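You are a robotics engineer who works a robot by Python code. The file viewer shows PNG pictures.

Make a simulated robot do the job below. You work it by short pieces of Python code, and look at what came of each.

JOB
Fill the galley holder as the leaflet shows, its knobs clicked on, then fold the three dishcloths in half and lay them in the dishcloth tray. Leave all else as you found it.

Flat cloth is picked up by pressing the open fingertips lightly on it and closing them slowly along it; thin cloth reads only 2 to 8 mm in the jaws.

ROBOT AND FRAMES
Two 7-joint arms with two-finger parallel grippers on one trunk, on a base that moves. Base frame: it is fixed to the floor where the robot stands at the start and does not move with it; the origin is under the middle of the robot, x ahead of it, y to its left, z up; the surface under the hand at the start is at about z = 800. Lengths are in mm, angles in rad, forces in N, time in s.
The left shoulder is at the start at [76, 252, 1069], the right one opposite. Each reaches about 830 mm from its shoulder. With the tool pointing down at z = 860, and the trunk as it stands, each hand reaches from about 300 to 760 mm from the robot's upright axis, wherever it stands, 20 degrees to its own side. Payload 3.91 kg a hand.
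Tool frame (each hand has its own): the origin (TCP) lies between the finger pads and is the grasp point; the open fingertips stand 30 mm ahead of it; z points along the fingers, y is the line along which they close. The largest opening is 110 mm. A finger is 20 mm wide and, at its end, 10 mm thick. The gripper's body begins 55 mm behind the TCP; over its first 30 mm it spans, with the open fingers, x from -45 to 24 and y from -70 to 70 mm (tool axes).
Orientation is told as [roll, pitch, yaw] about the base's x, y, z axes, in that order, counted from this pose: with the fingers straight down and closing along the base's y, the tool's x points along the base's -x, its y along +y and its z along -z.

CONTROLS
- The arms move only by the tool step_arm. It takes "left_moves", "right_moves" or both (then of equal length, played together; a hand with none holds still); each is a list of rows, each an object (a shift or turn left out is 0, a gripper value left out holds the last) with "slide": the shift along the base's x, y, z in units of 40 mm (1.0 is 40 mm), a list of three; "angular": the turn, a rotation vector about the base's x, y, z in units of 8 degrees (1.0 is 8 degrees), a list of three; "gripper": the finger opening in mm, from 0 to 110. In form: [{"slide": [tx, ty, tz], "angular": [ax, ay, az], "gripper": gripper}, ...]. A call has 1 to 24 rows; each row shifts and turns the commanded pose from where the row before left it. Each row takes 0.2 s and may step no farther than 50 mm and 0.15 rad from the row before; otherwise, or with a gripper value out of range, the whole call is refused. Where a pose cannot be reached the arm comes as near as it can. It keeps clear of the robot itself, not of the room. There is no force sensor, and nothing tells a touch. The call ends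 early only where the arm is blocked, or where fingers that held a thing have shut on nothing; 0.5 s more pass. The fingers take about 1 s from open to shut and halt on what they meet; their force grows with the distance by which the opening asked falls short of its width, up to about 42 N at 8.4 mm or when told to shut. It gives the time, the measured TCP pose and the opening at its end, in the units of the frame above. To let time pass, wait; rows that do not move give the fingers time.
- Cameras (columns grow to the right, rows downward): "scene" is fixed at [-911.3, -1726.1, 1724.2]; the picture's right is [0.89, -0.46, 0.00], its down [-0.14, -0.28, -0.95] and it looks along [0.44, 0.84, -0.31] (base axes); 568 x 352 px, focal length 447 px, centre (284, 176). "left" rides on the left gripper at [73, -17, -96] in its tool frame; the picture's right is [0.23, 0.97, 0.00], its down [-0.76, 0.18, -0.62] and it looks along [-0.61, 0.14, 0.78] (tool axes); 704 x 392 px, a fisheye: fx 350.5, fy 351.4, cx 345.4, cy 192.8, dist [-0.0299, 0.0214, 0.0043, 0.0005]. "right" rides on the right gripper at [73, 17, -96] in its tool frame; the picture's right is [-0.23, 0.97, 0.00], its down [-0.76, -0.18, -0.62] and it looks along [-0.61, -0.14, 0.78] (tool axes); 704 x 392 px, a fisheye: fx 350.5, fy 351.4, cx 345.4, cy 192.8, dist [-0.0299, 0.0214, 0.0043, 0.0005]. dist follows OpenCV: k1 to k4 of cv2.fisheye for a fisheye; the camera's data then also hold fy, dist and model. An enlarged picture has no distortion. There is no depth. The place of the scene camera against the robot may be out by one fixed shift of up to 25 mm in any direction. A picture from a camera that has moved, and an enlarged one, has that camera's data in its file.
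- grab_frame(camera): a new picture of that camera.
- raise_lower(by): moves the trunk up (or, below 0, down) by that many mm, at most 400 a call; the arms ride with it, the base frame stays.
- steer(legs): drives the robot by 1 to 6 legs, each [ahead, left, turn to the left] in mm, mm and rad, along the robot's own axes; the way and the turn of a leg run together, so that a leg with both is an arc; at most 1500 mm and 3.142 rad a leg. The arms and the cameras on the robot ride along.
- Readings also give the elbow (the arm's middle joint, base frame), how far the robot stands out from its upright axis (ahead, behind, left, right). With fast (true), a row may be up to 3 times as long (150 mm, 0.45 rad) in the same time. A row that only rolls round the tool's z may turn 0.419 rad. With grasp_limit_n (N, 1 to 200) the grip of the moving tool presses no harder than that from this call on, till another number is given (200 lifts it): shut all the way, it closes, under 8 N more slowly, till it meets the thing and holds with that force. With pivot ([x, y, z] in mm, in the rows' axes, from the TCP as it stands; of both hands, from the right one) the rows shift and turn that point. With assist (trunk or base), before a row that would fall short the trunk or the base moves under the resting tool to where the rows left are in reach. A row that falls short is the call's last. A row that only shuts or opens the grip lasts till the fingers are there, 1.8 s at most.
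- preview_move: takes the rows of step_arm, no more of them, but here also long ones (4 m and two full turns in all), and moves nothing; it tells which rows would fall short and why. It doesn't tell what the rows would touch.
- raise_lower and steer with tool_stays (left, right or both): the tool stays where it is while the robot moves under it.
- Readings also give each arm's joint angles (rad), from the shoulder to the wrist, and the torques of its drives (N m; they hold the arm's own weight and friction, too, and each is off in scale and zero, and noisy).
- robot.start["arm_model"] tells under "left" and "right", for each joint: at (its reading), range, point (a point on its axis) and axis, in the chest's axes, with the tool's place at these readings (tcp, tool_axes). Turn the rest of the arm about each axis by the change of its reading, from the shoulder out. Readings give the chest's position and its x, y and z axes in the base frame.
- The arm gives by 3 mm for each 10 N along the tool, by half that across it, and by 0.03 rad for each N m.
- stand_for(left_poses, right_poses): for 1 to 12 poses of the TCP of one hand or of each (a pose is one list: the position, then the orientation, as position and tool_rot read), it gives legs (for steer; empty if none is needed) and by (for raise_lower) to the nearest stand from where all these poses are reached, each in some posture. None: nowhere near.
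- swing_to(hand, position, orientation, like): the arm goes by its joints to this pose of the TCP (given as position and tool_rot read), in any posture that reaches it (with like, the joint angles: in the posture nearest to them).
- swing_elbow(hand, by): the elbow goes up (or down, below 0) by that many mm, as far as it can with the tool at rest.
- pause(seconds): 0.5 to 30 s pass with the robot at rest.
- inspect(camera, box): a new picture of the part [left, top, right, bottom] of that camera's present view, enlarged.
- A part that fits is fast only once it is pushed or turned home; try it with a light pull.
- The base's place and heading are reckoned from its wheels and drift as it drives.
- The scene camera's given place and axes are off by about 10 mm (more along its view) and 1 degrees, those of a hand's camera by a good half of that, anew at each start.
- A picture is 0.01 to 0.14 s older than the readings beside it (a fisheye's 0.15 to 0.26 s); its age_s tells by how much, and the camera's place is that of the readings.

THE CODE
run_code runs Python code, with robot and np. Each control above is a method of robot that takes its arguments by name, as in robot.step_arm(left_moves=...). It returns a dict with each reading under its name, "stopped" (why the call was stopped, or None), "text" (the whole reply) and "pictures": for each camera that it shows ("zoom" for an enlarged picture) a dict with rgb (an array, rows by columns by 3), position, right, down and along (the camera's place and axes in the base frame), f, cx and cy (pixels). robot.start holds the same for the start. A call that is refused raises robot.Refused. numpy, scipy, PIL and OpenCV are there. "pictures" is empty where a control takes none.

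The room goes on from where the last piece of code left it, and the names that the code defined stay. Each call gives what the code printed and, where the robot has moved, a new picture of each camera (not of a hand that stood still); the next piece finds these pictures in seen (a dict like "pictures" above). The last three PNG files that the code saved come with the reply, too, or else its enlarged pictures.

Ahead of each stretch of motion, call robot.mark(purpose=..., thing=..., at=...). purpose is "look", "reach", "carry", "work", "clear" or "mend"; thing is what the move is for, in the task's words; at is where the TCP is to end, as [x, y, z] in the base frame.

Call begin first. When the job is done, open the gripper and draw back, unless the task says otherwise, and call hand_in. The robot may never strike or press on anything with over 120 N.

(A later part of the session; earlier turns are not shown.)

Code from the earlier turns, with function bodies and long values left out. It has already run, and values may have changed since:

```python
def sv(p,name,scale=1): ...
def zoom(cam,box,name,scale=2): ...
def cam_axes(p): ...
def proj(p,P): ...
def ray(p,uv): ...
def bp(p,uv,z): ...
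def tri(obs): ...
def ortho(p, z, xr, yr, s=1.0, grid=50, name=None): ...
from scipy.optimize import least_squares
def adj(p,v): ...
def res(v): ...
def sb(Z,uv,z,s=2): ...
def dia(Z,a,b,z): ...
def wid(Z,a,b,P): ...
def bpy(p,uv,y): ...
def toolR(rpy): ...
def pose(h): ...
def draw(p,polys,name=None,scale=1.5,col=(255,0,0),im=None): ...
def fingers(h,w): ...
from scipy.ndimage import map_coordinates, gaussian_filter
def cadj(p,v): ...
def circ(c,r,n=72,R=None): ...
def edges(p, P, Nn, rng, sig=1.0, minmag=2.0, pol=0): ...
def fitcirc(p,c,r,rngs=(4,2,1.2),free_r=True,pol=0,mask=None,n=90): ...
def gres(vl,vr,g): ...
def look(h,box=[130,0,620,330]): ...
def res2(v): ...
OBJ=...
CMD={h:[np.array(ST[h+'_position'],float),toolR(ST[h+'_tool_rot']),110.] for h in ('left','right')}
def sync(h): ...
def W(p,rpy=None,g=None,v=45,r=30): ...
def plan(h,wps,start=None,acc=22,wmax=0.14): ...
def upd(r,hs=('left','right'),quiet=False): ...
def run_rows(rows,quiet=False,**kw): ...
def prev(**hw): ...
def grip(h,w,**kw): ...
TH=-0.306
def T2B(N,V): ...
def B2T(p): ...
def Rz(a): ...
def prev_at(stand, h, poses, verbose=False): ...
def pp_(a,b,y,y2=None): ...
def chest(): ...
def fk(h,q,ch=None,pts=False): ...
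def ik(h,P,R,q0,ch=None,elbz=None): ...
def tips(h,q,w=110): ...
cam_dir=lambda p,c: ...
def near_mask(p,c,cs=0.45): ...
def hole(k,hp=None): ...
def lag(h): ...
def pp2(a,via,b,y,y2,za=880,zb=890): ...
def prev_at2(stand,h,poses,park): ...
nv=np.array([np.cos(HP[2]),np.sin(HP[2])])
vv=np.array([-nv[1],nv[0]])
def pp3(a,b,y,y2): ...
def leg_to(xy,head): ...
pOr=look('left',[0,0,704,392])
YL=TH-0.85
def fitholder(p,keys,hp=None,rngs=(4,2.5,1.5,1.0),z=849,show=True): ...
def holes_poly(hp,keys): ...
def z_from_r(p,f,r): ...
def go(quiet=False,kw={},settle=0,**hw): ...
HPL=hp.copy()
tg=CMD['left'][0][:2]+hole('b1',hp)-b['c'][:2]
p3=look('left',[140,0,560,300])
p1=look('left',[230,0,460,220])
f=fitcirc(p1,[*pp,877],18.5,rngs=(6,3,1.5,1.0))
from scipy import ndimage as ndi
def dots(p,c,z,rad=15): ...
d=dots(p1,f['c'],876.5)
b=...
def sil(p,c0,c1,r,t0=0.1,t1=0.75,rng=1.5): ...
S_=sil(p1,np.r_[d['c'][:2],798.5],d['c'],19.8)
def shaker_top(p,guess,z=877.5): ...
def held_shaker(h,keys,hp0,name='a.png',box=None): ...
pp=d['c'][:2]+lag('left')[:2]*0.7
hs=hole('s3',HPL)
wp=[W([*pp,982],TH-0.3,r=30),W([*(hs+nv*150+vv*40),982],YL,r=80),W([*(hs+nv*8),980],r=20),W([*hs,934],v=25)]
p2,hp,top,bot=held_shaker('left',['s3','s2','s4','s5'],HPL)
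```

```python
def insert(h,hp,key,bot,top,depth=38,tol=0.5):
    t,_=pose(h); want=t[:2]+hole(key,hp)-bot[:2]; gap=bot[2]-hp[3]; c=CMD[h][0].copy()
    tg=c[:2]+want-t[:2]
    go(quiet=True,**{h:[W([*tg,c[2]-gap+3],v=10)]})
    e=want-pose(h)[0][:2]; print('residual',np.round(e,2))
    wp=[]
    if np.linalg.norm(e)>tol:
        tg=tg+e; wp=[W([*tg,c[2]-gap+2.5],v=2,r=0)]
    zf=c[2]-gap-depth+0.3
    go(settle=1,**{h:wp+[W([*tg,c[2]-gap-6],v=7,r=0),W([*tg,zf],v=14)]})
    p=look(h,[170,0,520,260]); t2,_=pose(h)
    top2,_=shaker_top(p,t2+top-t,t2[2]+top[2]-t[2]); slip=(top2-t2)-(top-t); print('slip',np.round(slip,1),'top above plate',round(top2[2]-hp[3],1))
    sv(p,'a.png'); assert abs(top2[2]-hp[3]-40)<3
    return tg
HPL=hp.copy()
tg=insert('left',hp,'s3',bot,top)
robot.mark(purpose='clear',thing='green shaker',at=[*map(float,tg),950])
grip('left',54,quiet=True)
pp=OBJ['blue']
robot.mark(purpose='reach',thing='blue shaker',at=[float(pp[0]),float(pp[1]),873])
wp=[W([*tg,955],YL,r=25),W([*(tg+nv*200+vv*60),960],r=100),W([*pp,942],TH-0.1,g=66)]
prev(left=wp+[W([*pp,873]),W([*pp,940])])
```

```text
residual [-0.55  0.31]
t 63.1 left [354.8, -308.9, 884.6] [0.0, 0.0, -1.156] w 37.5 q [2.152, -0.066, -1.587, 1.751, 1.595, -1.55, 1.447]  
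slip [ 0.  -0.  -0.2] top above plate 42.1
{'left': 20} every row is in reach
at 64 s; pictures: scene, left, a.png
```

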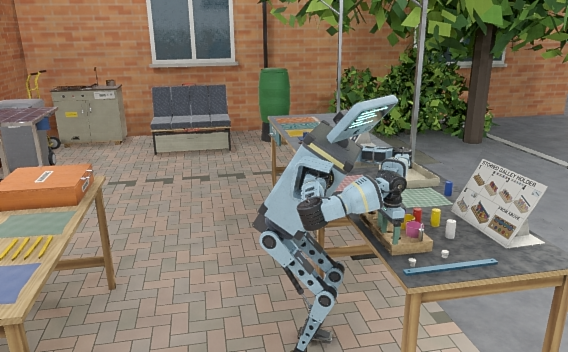

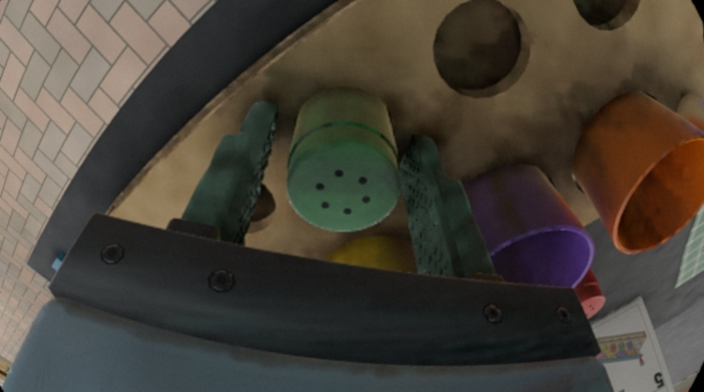

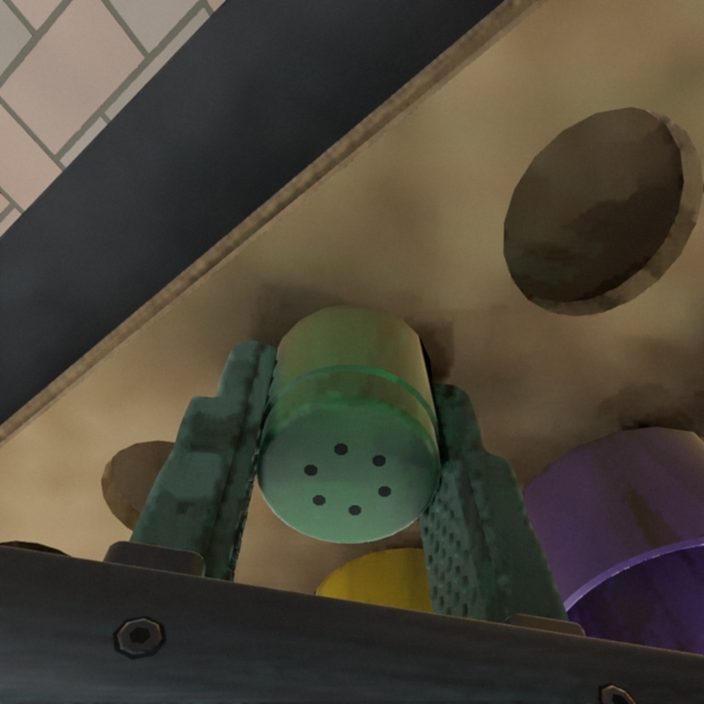

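```python
wp=[W([*tg,955],YL,r=25),W([*(tg+nv*200+vv*110),960],r=100),W([*pp,942],TH-0.1,g=66)]
go(left=wp,settle=2)
p1=look('left',[200,0,490,240])
top,d=shaker_top(p1,[*pp,877]); print(top,d)
draw(p1,[circ(top,8),circ(top-[0,0,78],20)],'b.png');
```

```text
t 67.9 left [986.2, -100.0, 941.6] [-0.004, 0.0, -0.405] w 65.5 q [2.197, 0.648, -1.489, 0.548, 1.497, -1.688, 0.281]  
[989.17176917 -95.72047806 876.79131886] {'c': array([988.84387046, -95.68173715, 877.5       ]), 'r': np.float64(7.964504915723355), 'n': 6, 'res': np.float64(0.018917932681564942)}
at 68 s; pictures: scene, left, b.png
```

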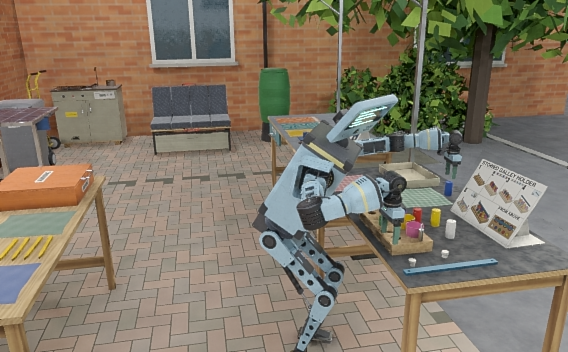

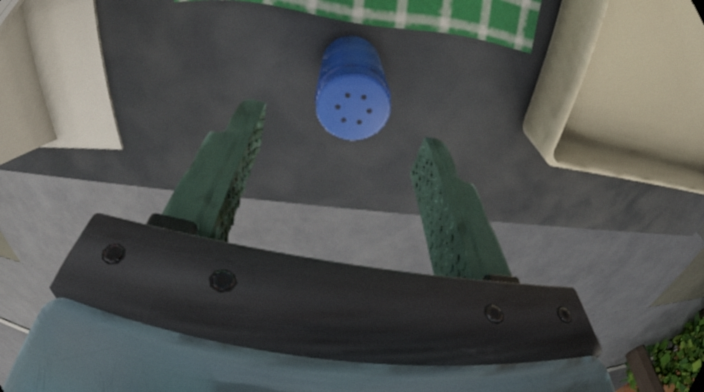

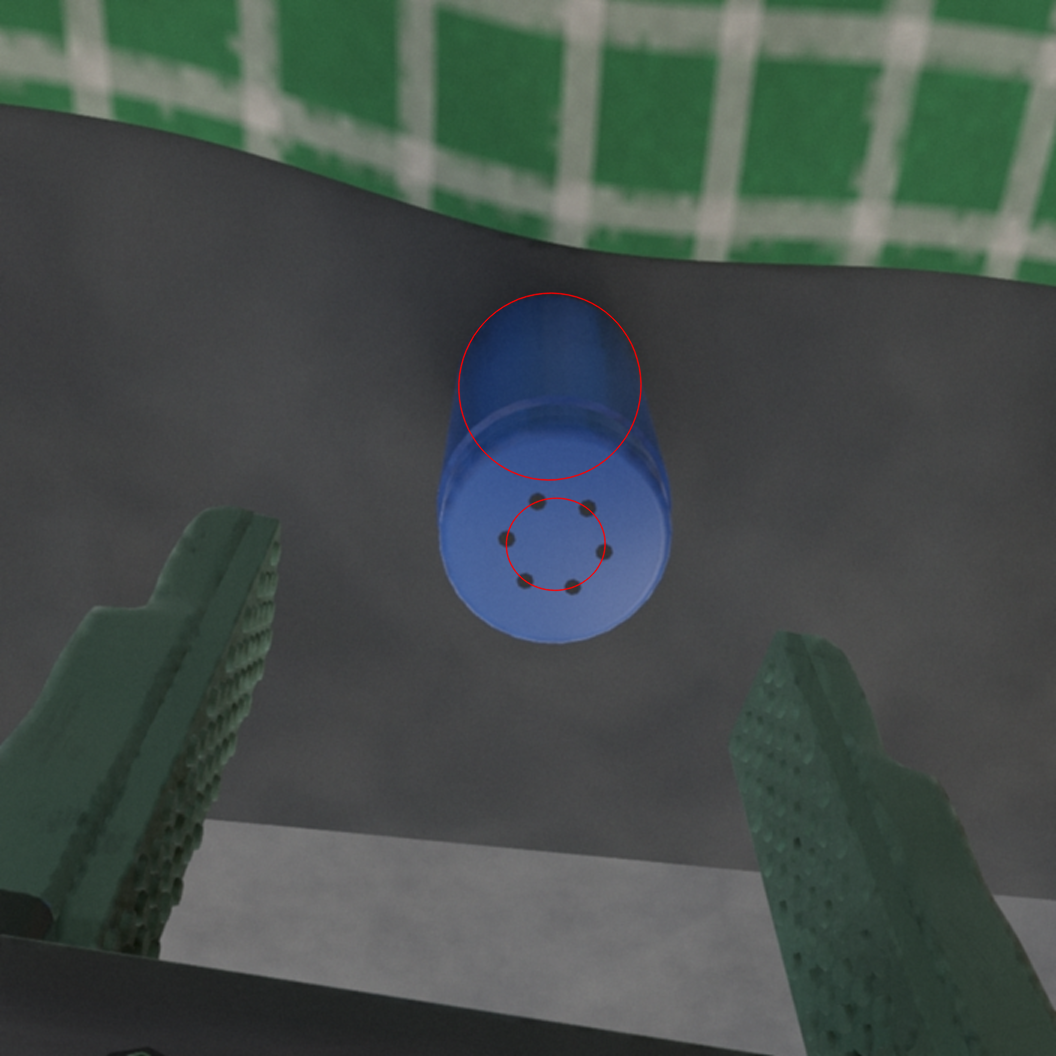

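```python
pp=top[:2]+lag('left')[:2]*0.7
go(left=[W([*pp,915],r=10),W([*pp,873],v=25)],quiet=True)
grip('left',0,grasp_limit_n=20)
hs=hole('s2',HPL)
robot.mark(purpose='carry',thing='blue shaker',at=[*map(float,hs),884])
wp=[W([*pp,930],TH-0.1,r=30),W([*T2B(820,150),975],r=80),W([*(hs+nv*160+vv*10),982],YL,r=80),W([*(hs+nv*8),980],r=20),W([*hs,934],v=25)]
prev(left=wp+[W([*hs,884])])
go(left=wp,settle=2)
p2,hp,top,bot=held_shaker('left',['s2','s1','s4'],HPL,box=[150,0,560,260])
```

```text
t 71.1 left [989.2, -95.9, 872.8] [-0.002, -0.002, -0.403] w 37.7 q [2.07, 0.667, -1.457, 0.572, 1.482, -1.58, 0.284]  
{'left': 21} every row is in reach
t 75.5 left [375.2, -245.9, 933.6] [0.002, 0.002, -1.153] w 37.5 q [2.248, 0.091, -1.499, 2.005, 1.717, -1.595, 1.553]  
holder [441.3, -337.1, -0.2982, 847.2] {'s2': 36, 's1': 56, 's4': 51}
top [ 375.2 -246.6  938. ] 6 bottom [ 375.5 -246.7  860. ] 72 tcp [ 375.2 -245.9  933.6] hole [ 375. -245.]
at 76 s; pictures: scene, left, a.png
```

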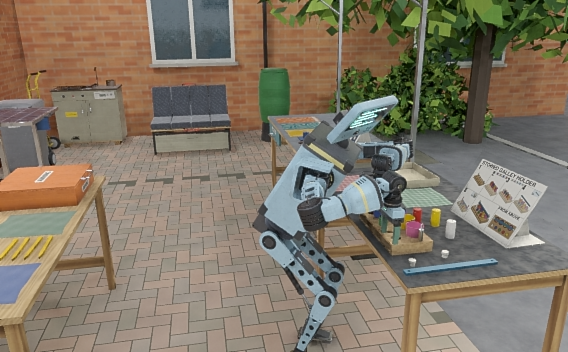

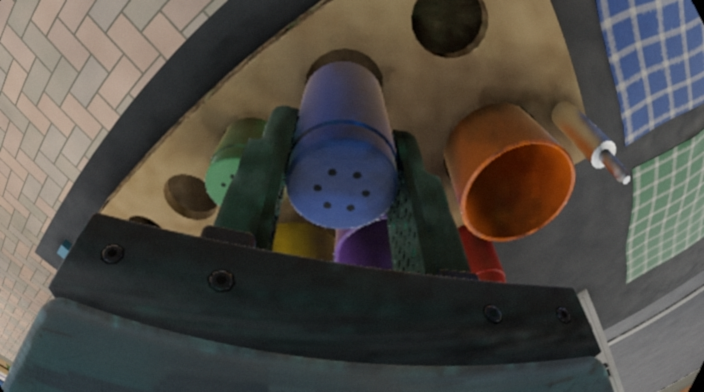

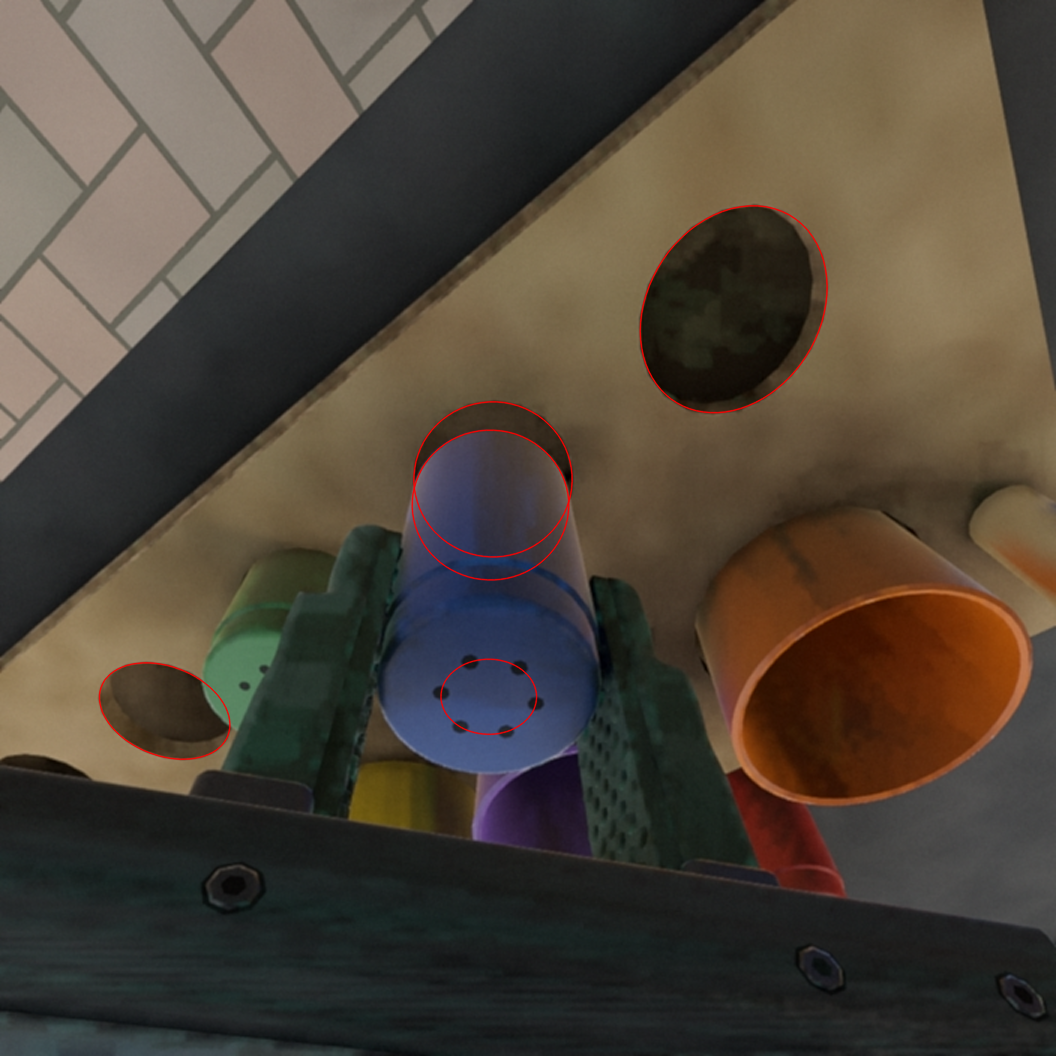

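```python
HPL=hp.copy()
tg=insert('left',hp,'s2',bot,top,depth=39)
robot.mark(purpose='clear',thing='blue shaker',at=[*map(float,T2B(610,340)),1030])
grip('left',54,quiet=True)
HPR=np.r_[HPL[:3],849]
wl=[W([*tg,965],YL,r=25),W([*T2B(600,20),1000],r=100),W([*T2B(620,340),1030],TH,g=70)]
pp=OBJ['white']; hs=hole('s1',HPR)
for th in (0.6,-0.6):
    YR=TH+th
    wr=[W([*T2B(520,-470),990],r=100),W([*pp,942],YR,g=66)]
    prev(left=wl,right=wr+[W([*pp,873]),W([*pp,940]),W([*(hs+nv*160-vv*30),982],r=80),W([*(hs+nv*8),980],r=20),W([*hs,934],v=25),W([*hs,884])])
```

```text
residual [-0.21 -0.55]
t 77.5 left [375.1, -244.5, 884.7] [0.002, 0.0, -1.152] w 37.5 q [2.18, 0.089, -1.604, 2.025, 1.607, -1.524, 1.566]  
slip [-0.1 -0.4  0.1] top above plate 42.0
{'left': 15, 'right': 26} every row is in reach
{'left': 15, 'right': 26} every row is in reach
at 78 s; pictures: scene, left, a.png
```

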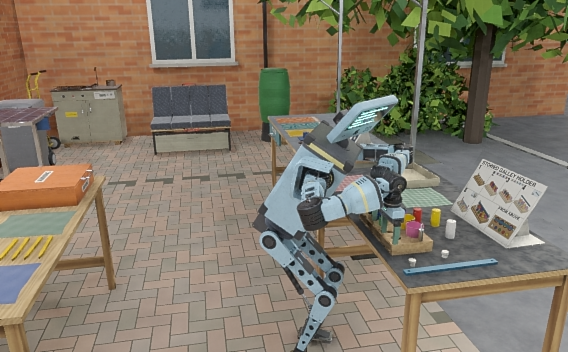

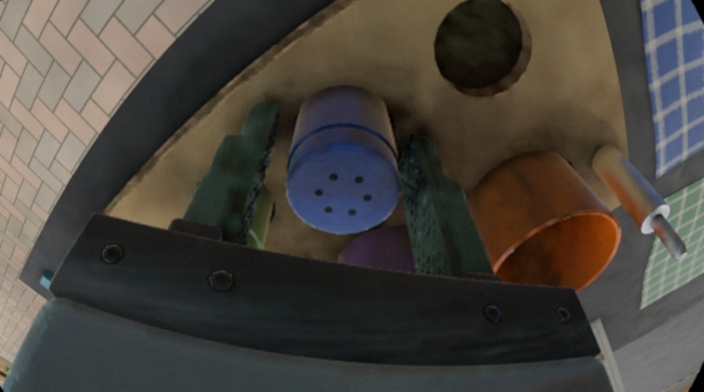

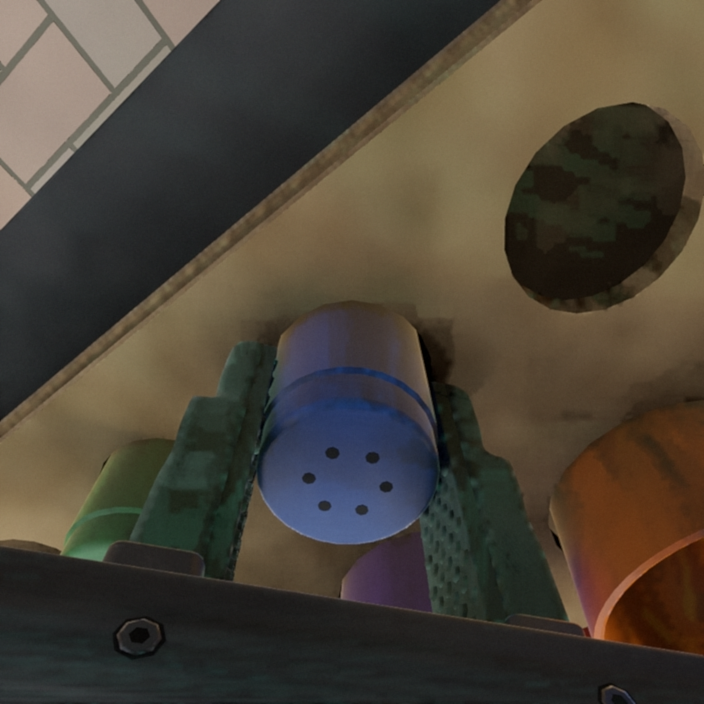

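```python
pc=look('left',[170,0,520,260]); t,_=pose('left'); print(np.round(shaker_top(pc,t,t[2]+4)[0],1),HPL)
YR=TH+0.6
robot.mark(purpose='reach',thing='white shaker',at=[float(pp[0]),float(pp[1]),873])
go(left=wl,right=[W([*T2B(520,-470),990],r=100),W([*pp,942],YR,g=66)],settle=2)
p1=look('right',[200,0,490,240])
top,d=shaker_top(p1,[*pp,877]); print(top,d)
draw(p1,[circ(top,8),circ(top-[0,0,78],20)],'b.png');
```

```text
[ 375.3 -245.5  889.1] [ 4.41324162e+02 -3.37130440e+02 -2.98223387e-01  8.47207248e+02]
t 81.6 left [694.7, 136.8, 1029.8] [0.0, -0.004, -0.306] w 69.4 q [2.258, 1.74, -1.131, 2.272, 1.944, -2.012, 1.093]  
t 81.6 right [598.2, -475.0, 941.4] [-0.004, 0.0, 0.293] w 65.8 q [2.159, 0.051, -1.388, 0.822, 1.466, -1.728, -0.312]  
[ 594.96156955 -474.05302678  878.78522137] {'c': array([ 595.53683328, -473.99028019,  877.5       ]), 'r': np.float64(8.065286478688892), 'n': 6, 'res': np.float64(0.007268578507172663)}
at 82 s; pictures: scene, right, left, b.png
```

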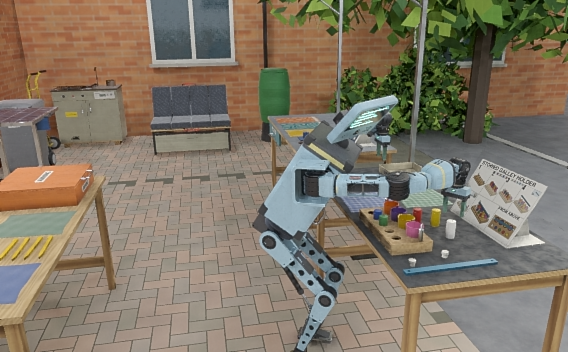

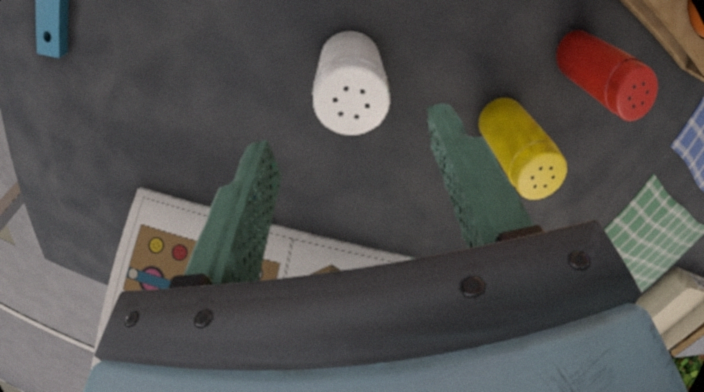

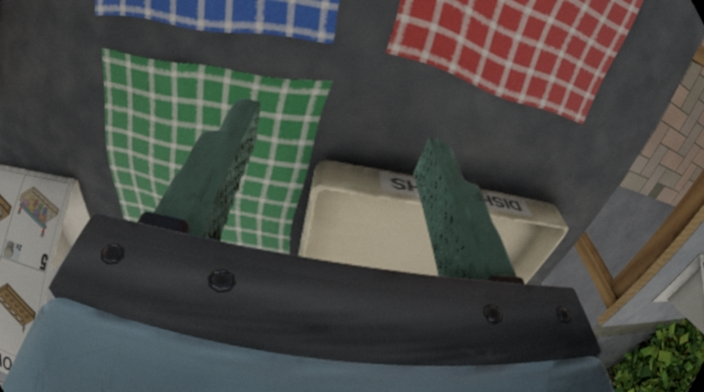

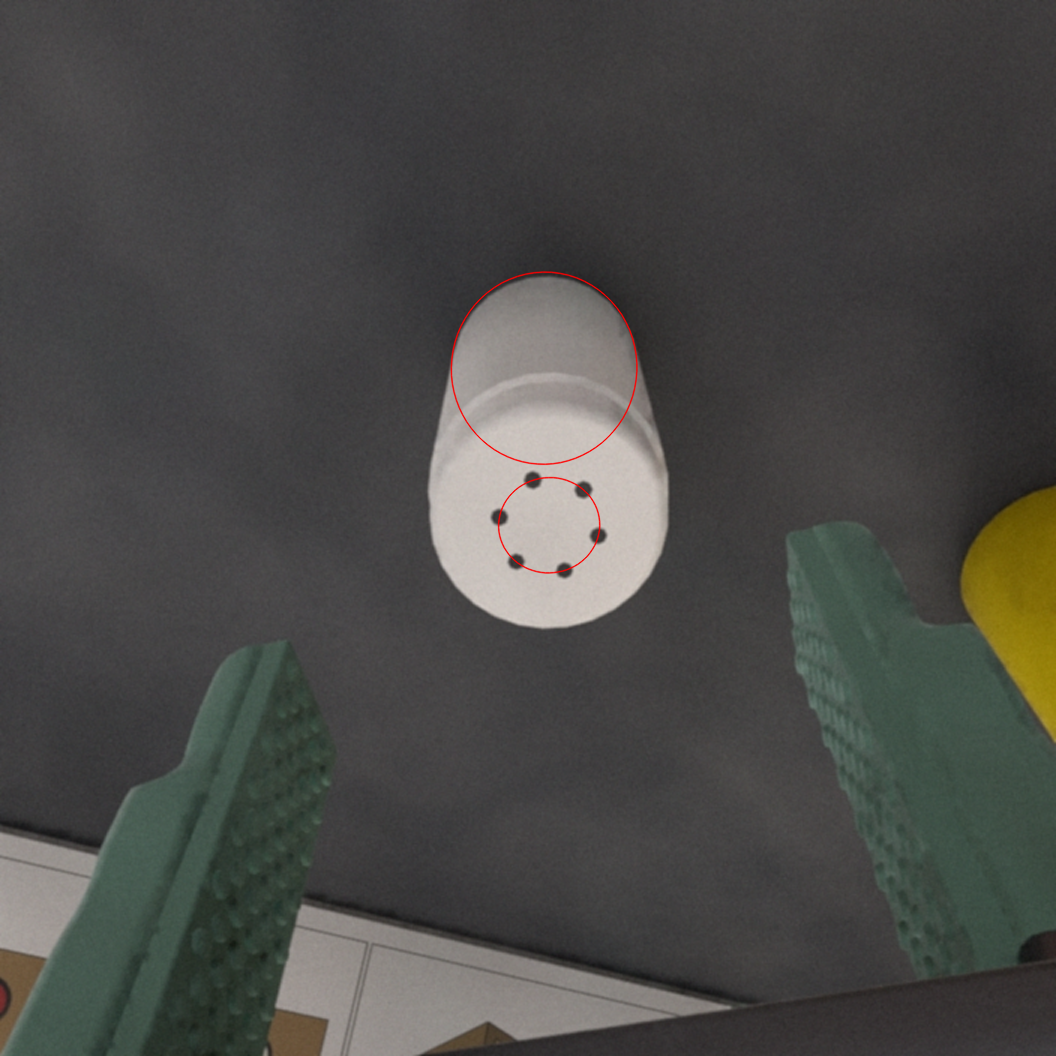

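```python
for k in ('red','yshaker'):
    pw=look('right',[440,0,704,220]); tp,dd=shaker_top(pw,[*OBJ[k],878]); print(k,np.round(tp,1)); OBJ[k]=tp[:2]
pp=top[:2]+lag('right')[:2]*0.7
go(right=[W([*pp,915],r=10),W([*pp,874],v=25)],quiet=True)
grip('right',0,grasp_limit_n=20)
hs=hole('s1',HPR)+[-1,1]
robot.mark(purpose='carry',thing='white shaker',at=[*map(float,hs),886])
wp=[W([*pp,984],r=25),W([*(hs+nv*100-vv*50),984],r=60),W([*(hs+nv*8),981],r=20),W([*hs,935],v=25)]
prev(right=wp+[W([*hs,884])])
go(right=wp,settle=2)
p2,hp,top,bot=held_shaker('right',['s1','s4','s5'],HPR,box=[130,0,540,260])
```

```text
red [ 562.7 -299.5  879.2]
yshaker [ 630.1 -350.9  879.8]
t 84.9 right [595.1, -474.1, 874.0] [-0.004, 0.0, 0.293] w 37.8 q [2.059, 0.082, -1.442, 0.881, 1.438, -1.621, -0.286]  
{'right': 15} every row is in reach
t 88.0 right [394.4, -178.0, 934.9] [-0.004, -0.002, 0.293] w 37.7 q [2.176, 0.141, -1.429, 2.18, 1.696, -1.665, 0.969]  
holder [442.9, -333.9, -0.2982, 847.7] {'s1': 33, 's4': 0, 's5': 0}
top [ 393.9 -178.2  940.3] 6 bottom [ 395.  -177.9  862.3] 70 tcp [ 394.4 -178.   934.9] hole [ 396.7 -176.2]
at 88 s; pictures: scene, right, a.png
```

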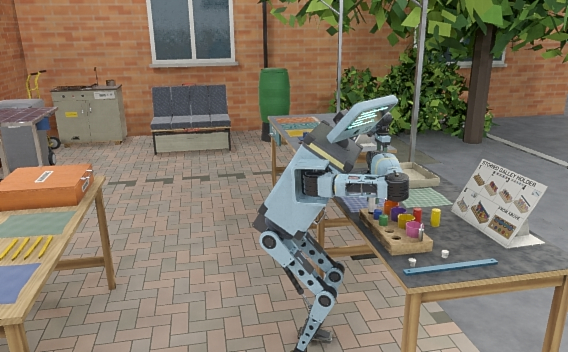

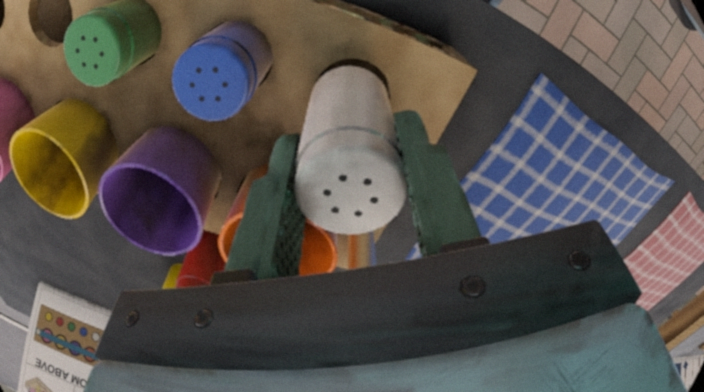

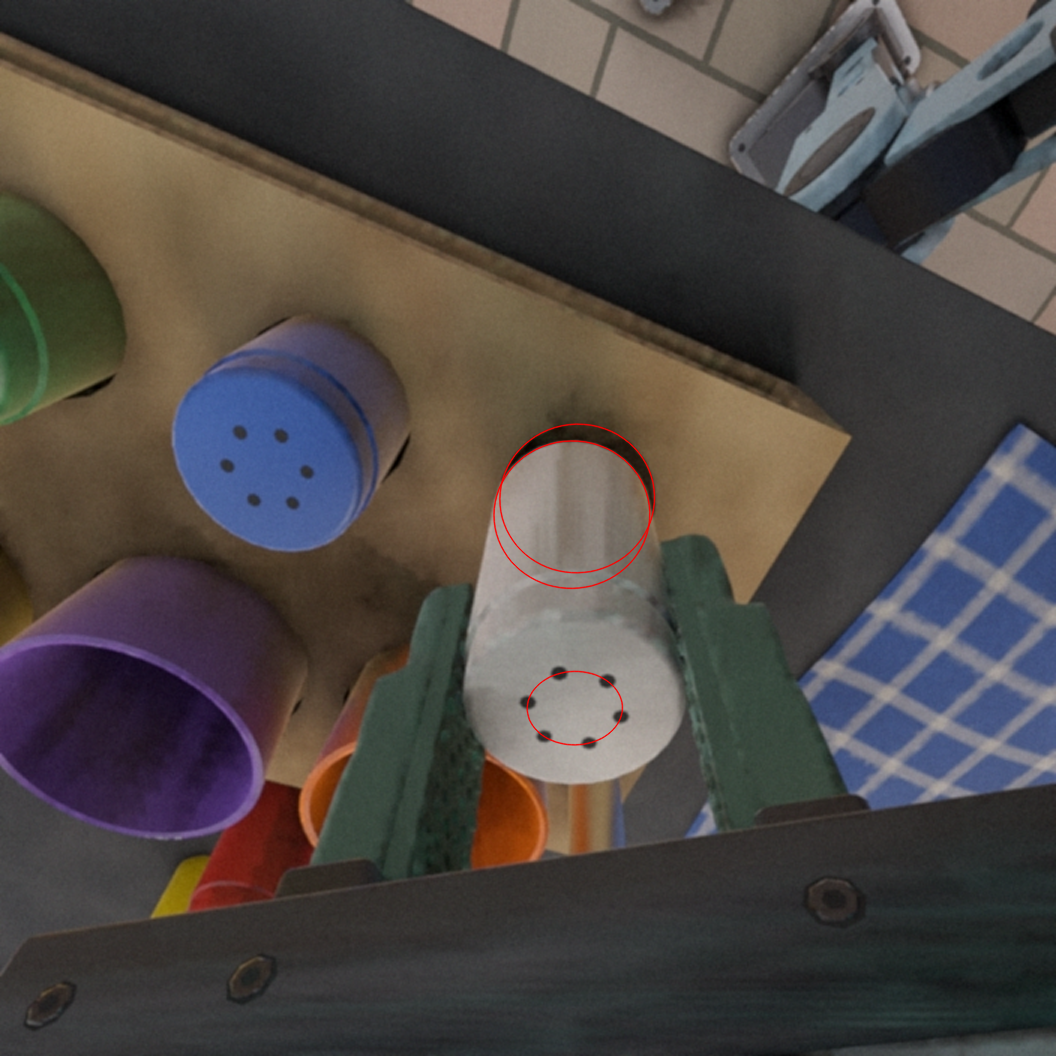

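```python
def refine(h,key,hp,top,nb,name='a.png'):
    pw=look(h,[100,0,600,260]); zs=[]
    for k in nb:
        tp,dd=shaker_top(pw,[*hole(k,hp),hp[3]+42],hp[3]+42); zs.append(tp[2]-42); print(k,np.round(tp,1),np.round(hole(k,hp),1))
    z=np.mean(zs); p=look(h,[270,20,430,250]); t,_=pose(h)
    top,_=shaker_top(p,top,top[2])
    c=np.r_[hole(key,hp),hp[3]]; o=p['position']; c=o+(c-o)*(z-o[2])/(c[2]-o[2])
    g=fitcirc(p,c,21.25,mask=near_mask(p,c,0.3),free_r=False,rngs=(1.2,0.8),pol=1,n=180)
    b=fitcirc(p,[*top[:2],top[2]-78],20,mask=near_mask(p,top,0.3),free_r=False,rngs=(2,1.2,0.8),n=180)
    print('z',round(z,1),'hole',np.round(g['c'],1),g['n'],'bottom',np.round(b['c'],1),b['n'],'top',np.round(top,1))
    draw(p,[circ(g['c'],21.25),circ(b['c'],20),circ(top,8)],name)
    hp2=hp.copy(); hp2[:2]+=g['c'][:2]-hole(key,hp); hp2[3]=z
    return hp2,top,b['c']
hp,top,bot=refine('right','s1',hp,top,['s2'])
```

```text
s2 [ 375.6 -241.8  890.6] [ 376.6 -241.7]
z 848.6 hole [ 396.4 -176.2  848.6] 71 bottom [ 395.1 -177.9  862.3] 69 top [ 393.9 -178.2  940.3]
at 88 s; pictures: a.png
```

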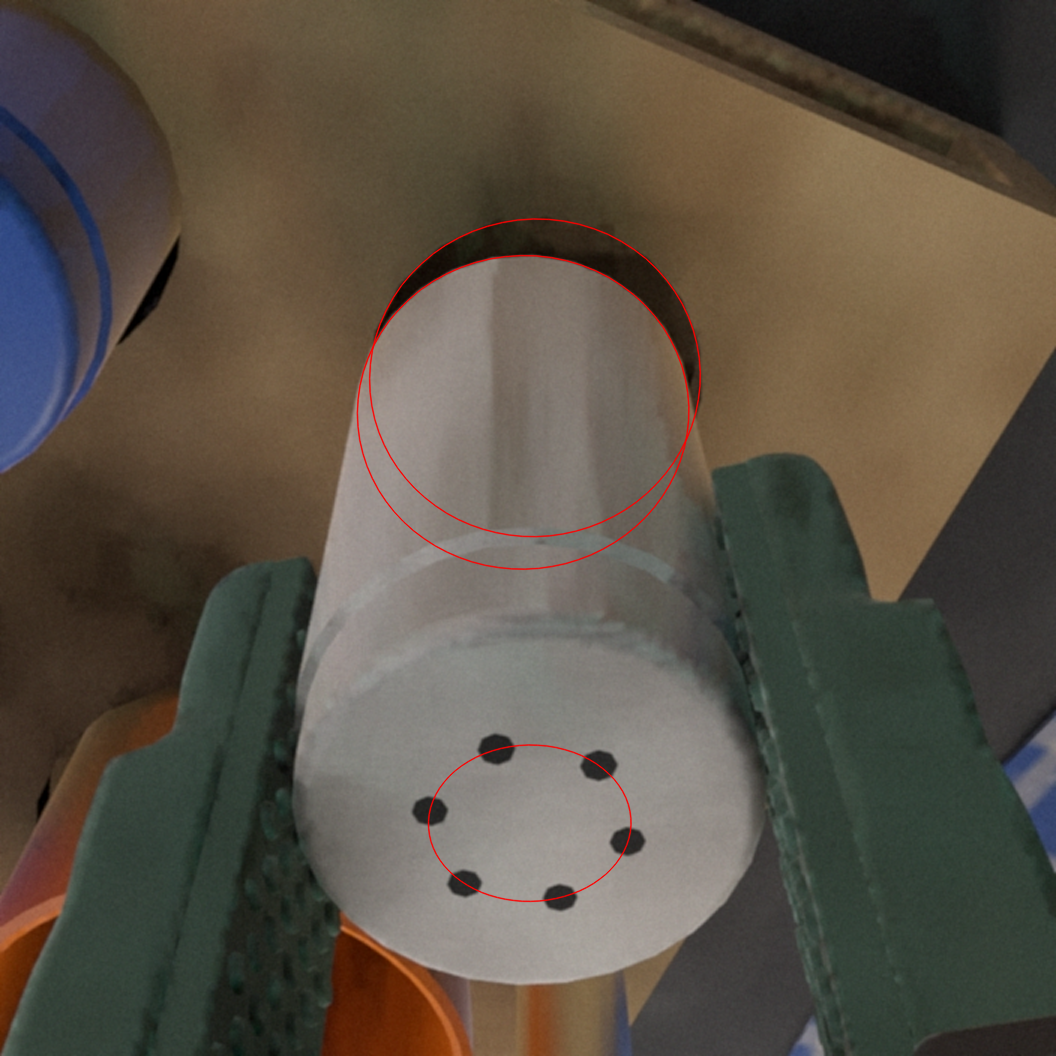

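```python
HPR=hp.copy()
tg=insert('right',hp,'s1',bot,top,depth=36.5)
robot.mark(purpose='clear',thing='white shaker',at=[*map(float,tg),955])
grip('right',54,quiet=True)
pp=OBJ['red']
robot.mark(purpose='reach',thing='red shaker',at=[float(pp[0]),float(pp[1]),874])
wp=[W([*tg,962],r=20),W([*(pp-nv*30),950],r=20),W([*pp,942],YR,g=64)]
prev(right=wp+[W([*pp,874])])
go(right=wp,settle=2)
p1=look('right',[200,0,490,240])
top,d=shaker_top(p1,[*pp,877]); print(top,d)
draw(p1,[circ(top,8),circ(top-[0,0,78],20)],'b.png');
```

```text
residual [-0.17  0.84]
t 90.1 right [395.7, -176.0, 885.4] [-0.004, -0.002, 0.293] w 37.7 q [2.096, 0.138, -1.534, 2.189, 1.564, -1.616, 0.97]  
slip [0.3 0.1 0.3] top above plate 42.5
{'right': 10} every row is in reach
t 92.8 right [563.8, -299.9, 942.2] [0.001, 0.002, 0.293] w 63.7 q [2.183, 0.061, -1.457, 1.415, 1.613, -1.696, 0.283]  
[ 565.39982093 -298.94468127  879.73401131] {'c': array([ 566.46389432, -298.82991138,  877.5       ]), 'r': np.float64(8.11344977228636), 'n': 6, 'res': np.float64(0.02142484164764724)}
at 93 s; pictures: scene, right, a.png, b.png
```

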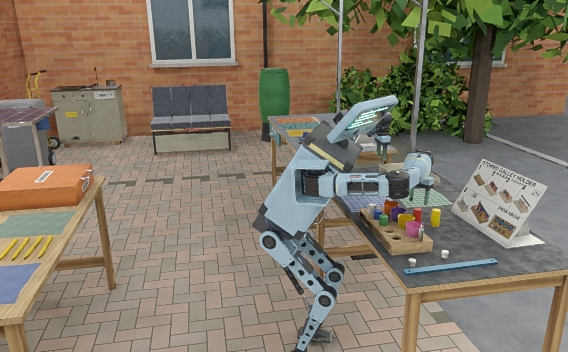

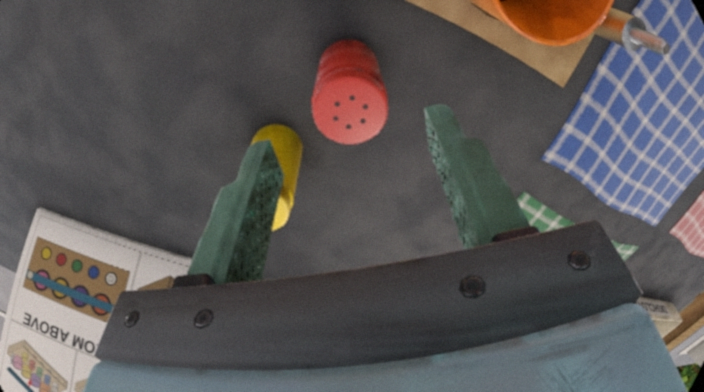

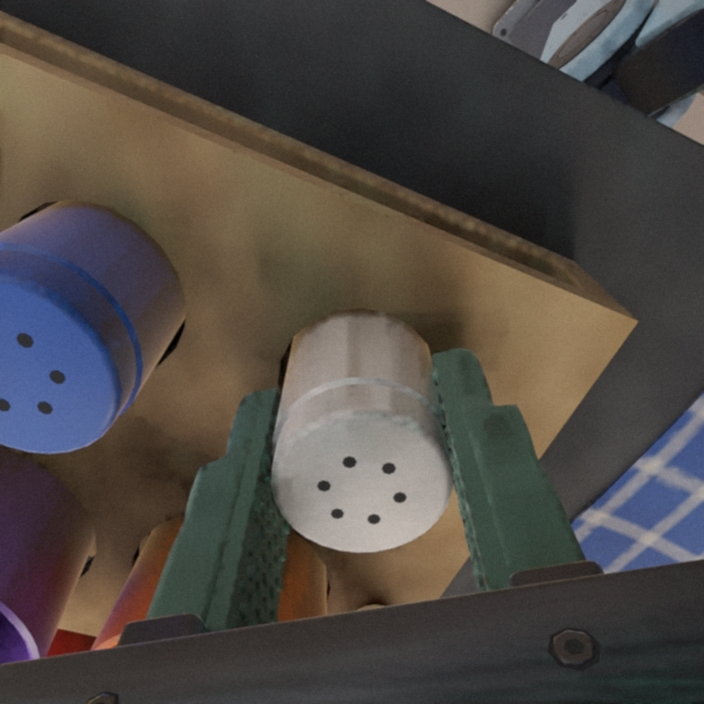

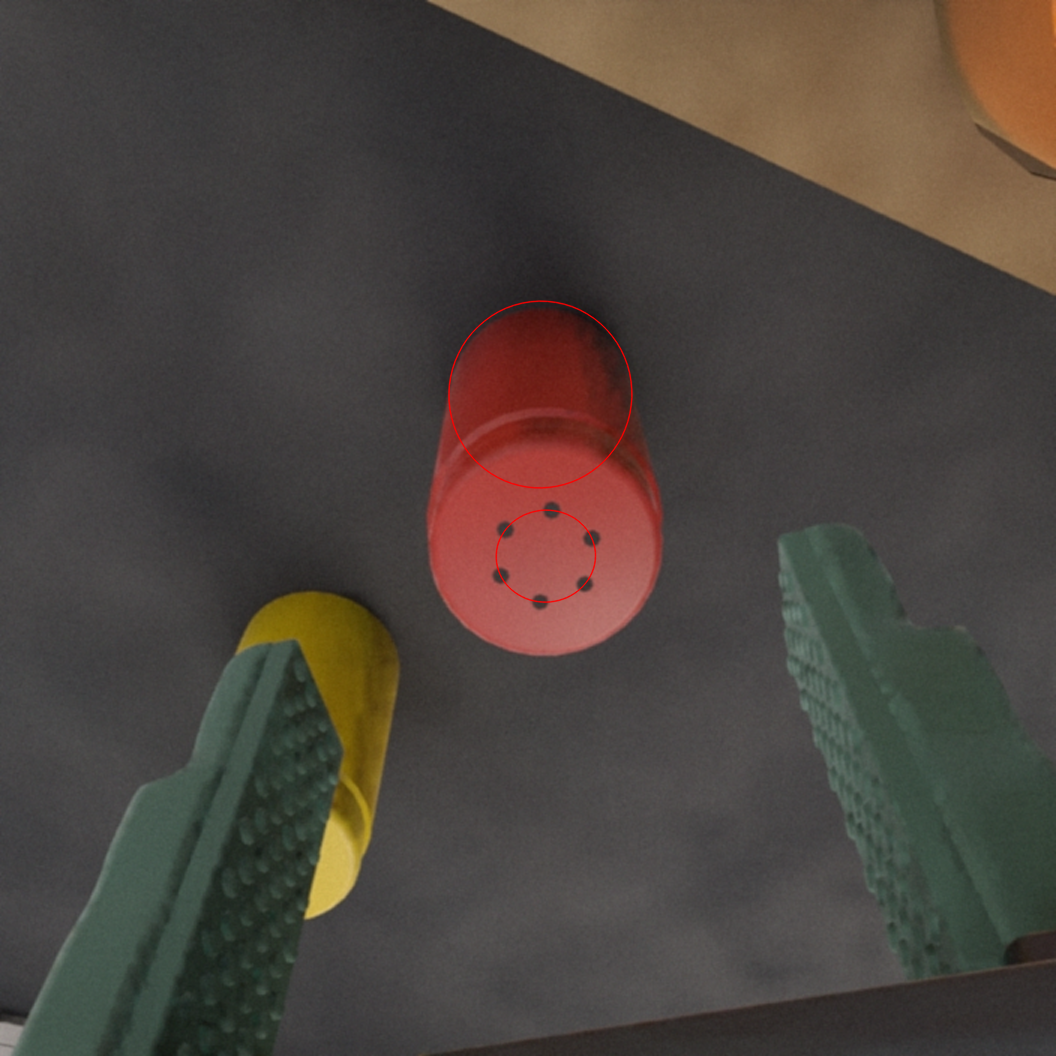

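```python
pp=top[:2]+lag('right')[:2]*0.7
go(right=[W([*pp,915],r=10),W([*pp,875],v=25)],quiet=True)
grip('right',0,grasp_limit_n=20)
hs=hole('s4',HPR)+[-1,0]
robot.mark(purpose='carry',thing='red shaker',at=[*map(float,hs),887])
wp=[W([*pp,990],r=18),W([*(hs+nv*8),983],r=20),W([*hs,936],v=25)]
prev(right=wp+[W([*hs,884])])
go(right=wp,settle=2)
p2,hp,top,bot=held_shaker('right',['s4','s5'],HPR,box=[130,0,540,260],name='b.png')
hp,top,bot=refine('right','s4',hp,top,['s3'])
```

```text
t 96.1 right [565.2, -298.8, 875.2] [-0.002, 0.002, 0.293] w 37.7 q [2.073, 0.063, -1.52, 1.431, 1.511, -1.613, 0.286]  
{'right': 13} every row is in reach
t 98.8 right [335.0, -372.3, 935.1] [-0.002, 0.002, 0.295] w 37.7 q [2.169, 0.778, -1.431, 2.248, 1.702, -1.686, 0.4]  
holder [441.7, -333.5, -0.2964, 848.8] {'s4': 33, 's5': 57}
top [ 333.8 -372.7  940. ] 6 bottom [ 335.3 -372.7  862. ] 68 tcp [ 335.  -372.3  935.1] hole [ 335.1 -372.7]
s3 [ 353.5 -307.6  891.1] [ 355.1 -307.1]
z 849.1 hole [ 334.9 -372.9  849.1] 72 bottom [ 335.3 -372.7  862. ] 68 top [ 333.8 -372.7  940. ]
at 99 s; pictures: scene, right, b.png, a.png
```

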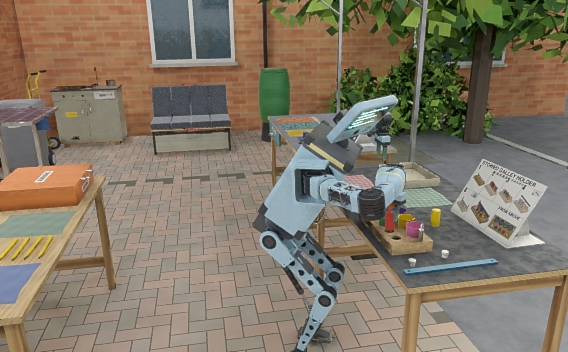

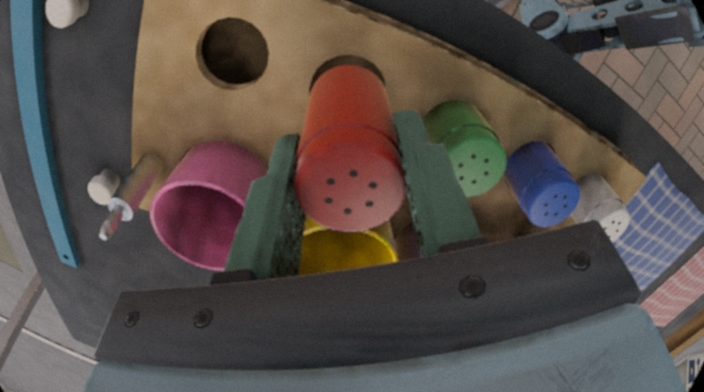

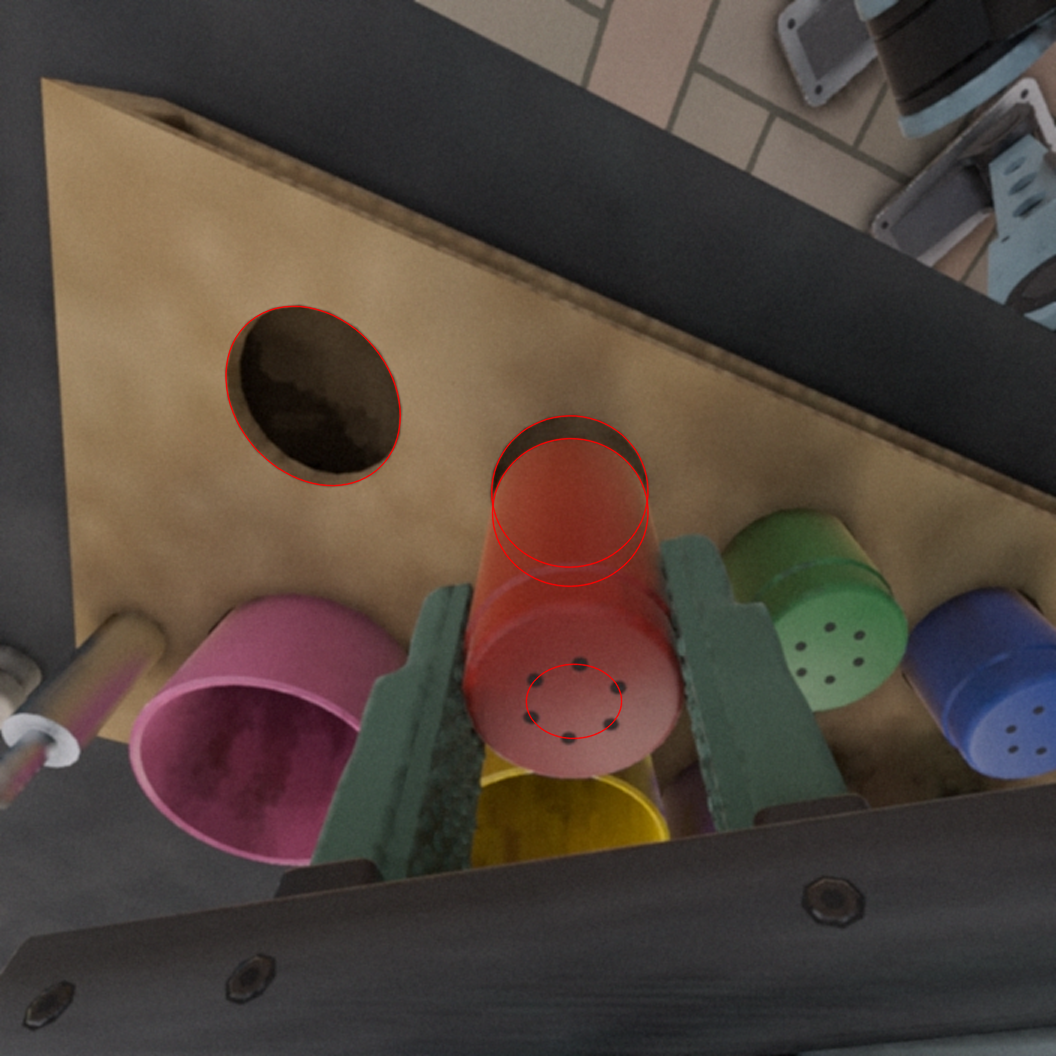

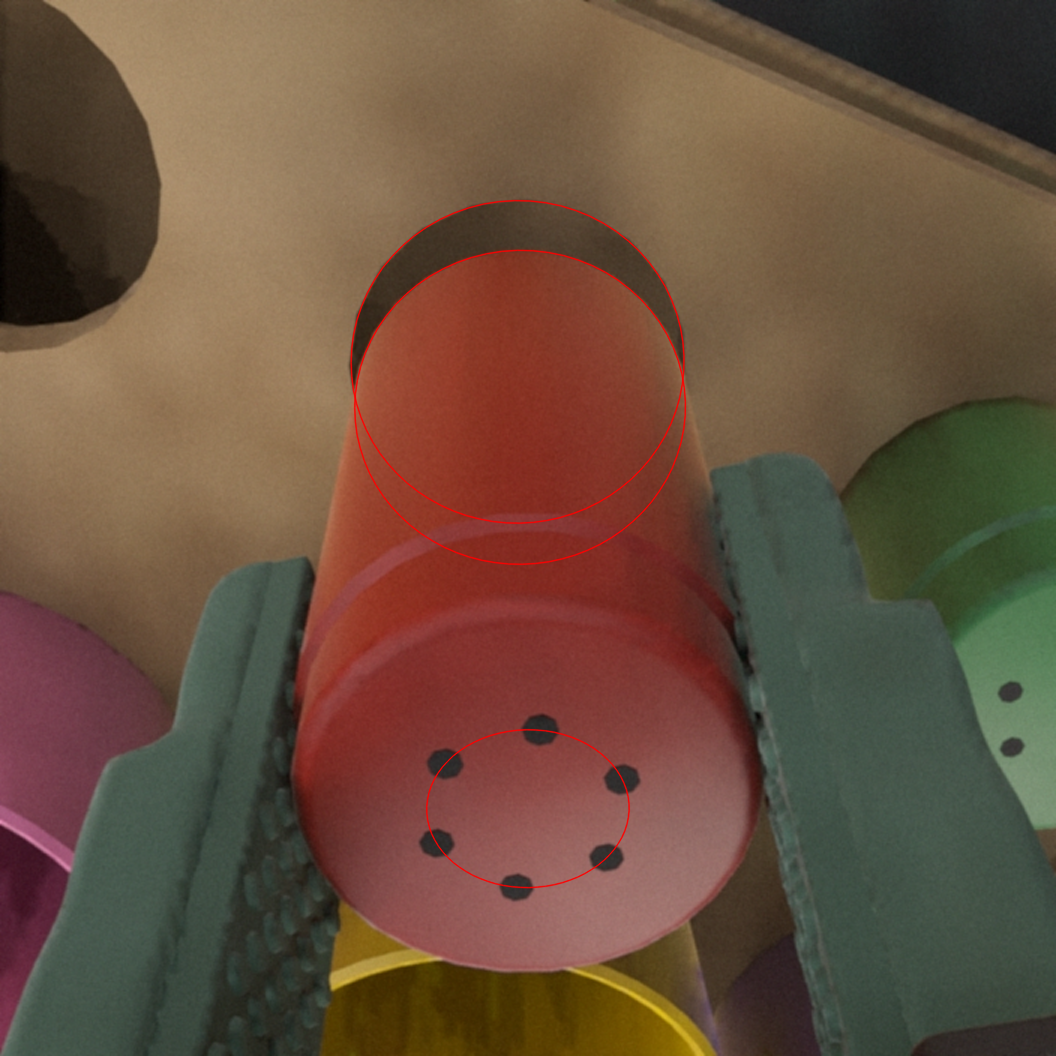

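```python
HPR=hp.copy()
tg=insert('right',hp,'s4',bot,top,depth=36.5)
robot.mark(purpose='clear',thing='red shaker',at=[*map(float,tg),955])
grip('right',54,quiet=True)
pp=OBJ['yshaker']+[2,0]
robot.mark(purpose='reach',thing='yellow shaker',at=[float(pp[0]),float(pp[1]),875])
wp=[W([*tg,958],r=20),W([*pp,942],YR,g=64)]
prev(right=wp+[W([*pp,874])])
go(right=wp,settle=2)
p1=look('right',[200,0,490,240])
top,d=shaker_top(p1,[*pp,877]); print(top,d)
draw(p1,[circ(top,8),circ(top-[0,0,78],20)],'b.png');
```

```text
residual [-0.59  0.04]
t 100.9 right [334.6, -372.8, 886.5] [-0.003, 0.002, 0.295] w 37.7 q [2.091, 0.787, -1.511, 2.265, 1.573, -1.616, 0.398]  
slip [ 0.   0.2 -0.2] top above plate 42.1
{'right': 11} every row is in reach
t 104.2 right [632.3, -350.2, 941.4] [0.0, 0.003, 0.295] w 63.7 q [2.203, -0.117, -1.496, 0.902, 1.592, -1.674, -0.056]  
[ 631.03282538 -350.09952784  879.39354913] {'c': array([ 631.90223806, -350.00989193,  877.5       ]), 'r': np.float64(8.096378913954442), 'n': 6, 'res': np.float64(0.02111611806524749)}
at 104 s; pictures: scene, right, a.png, b.png
```

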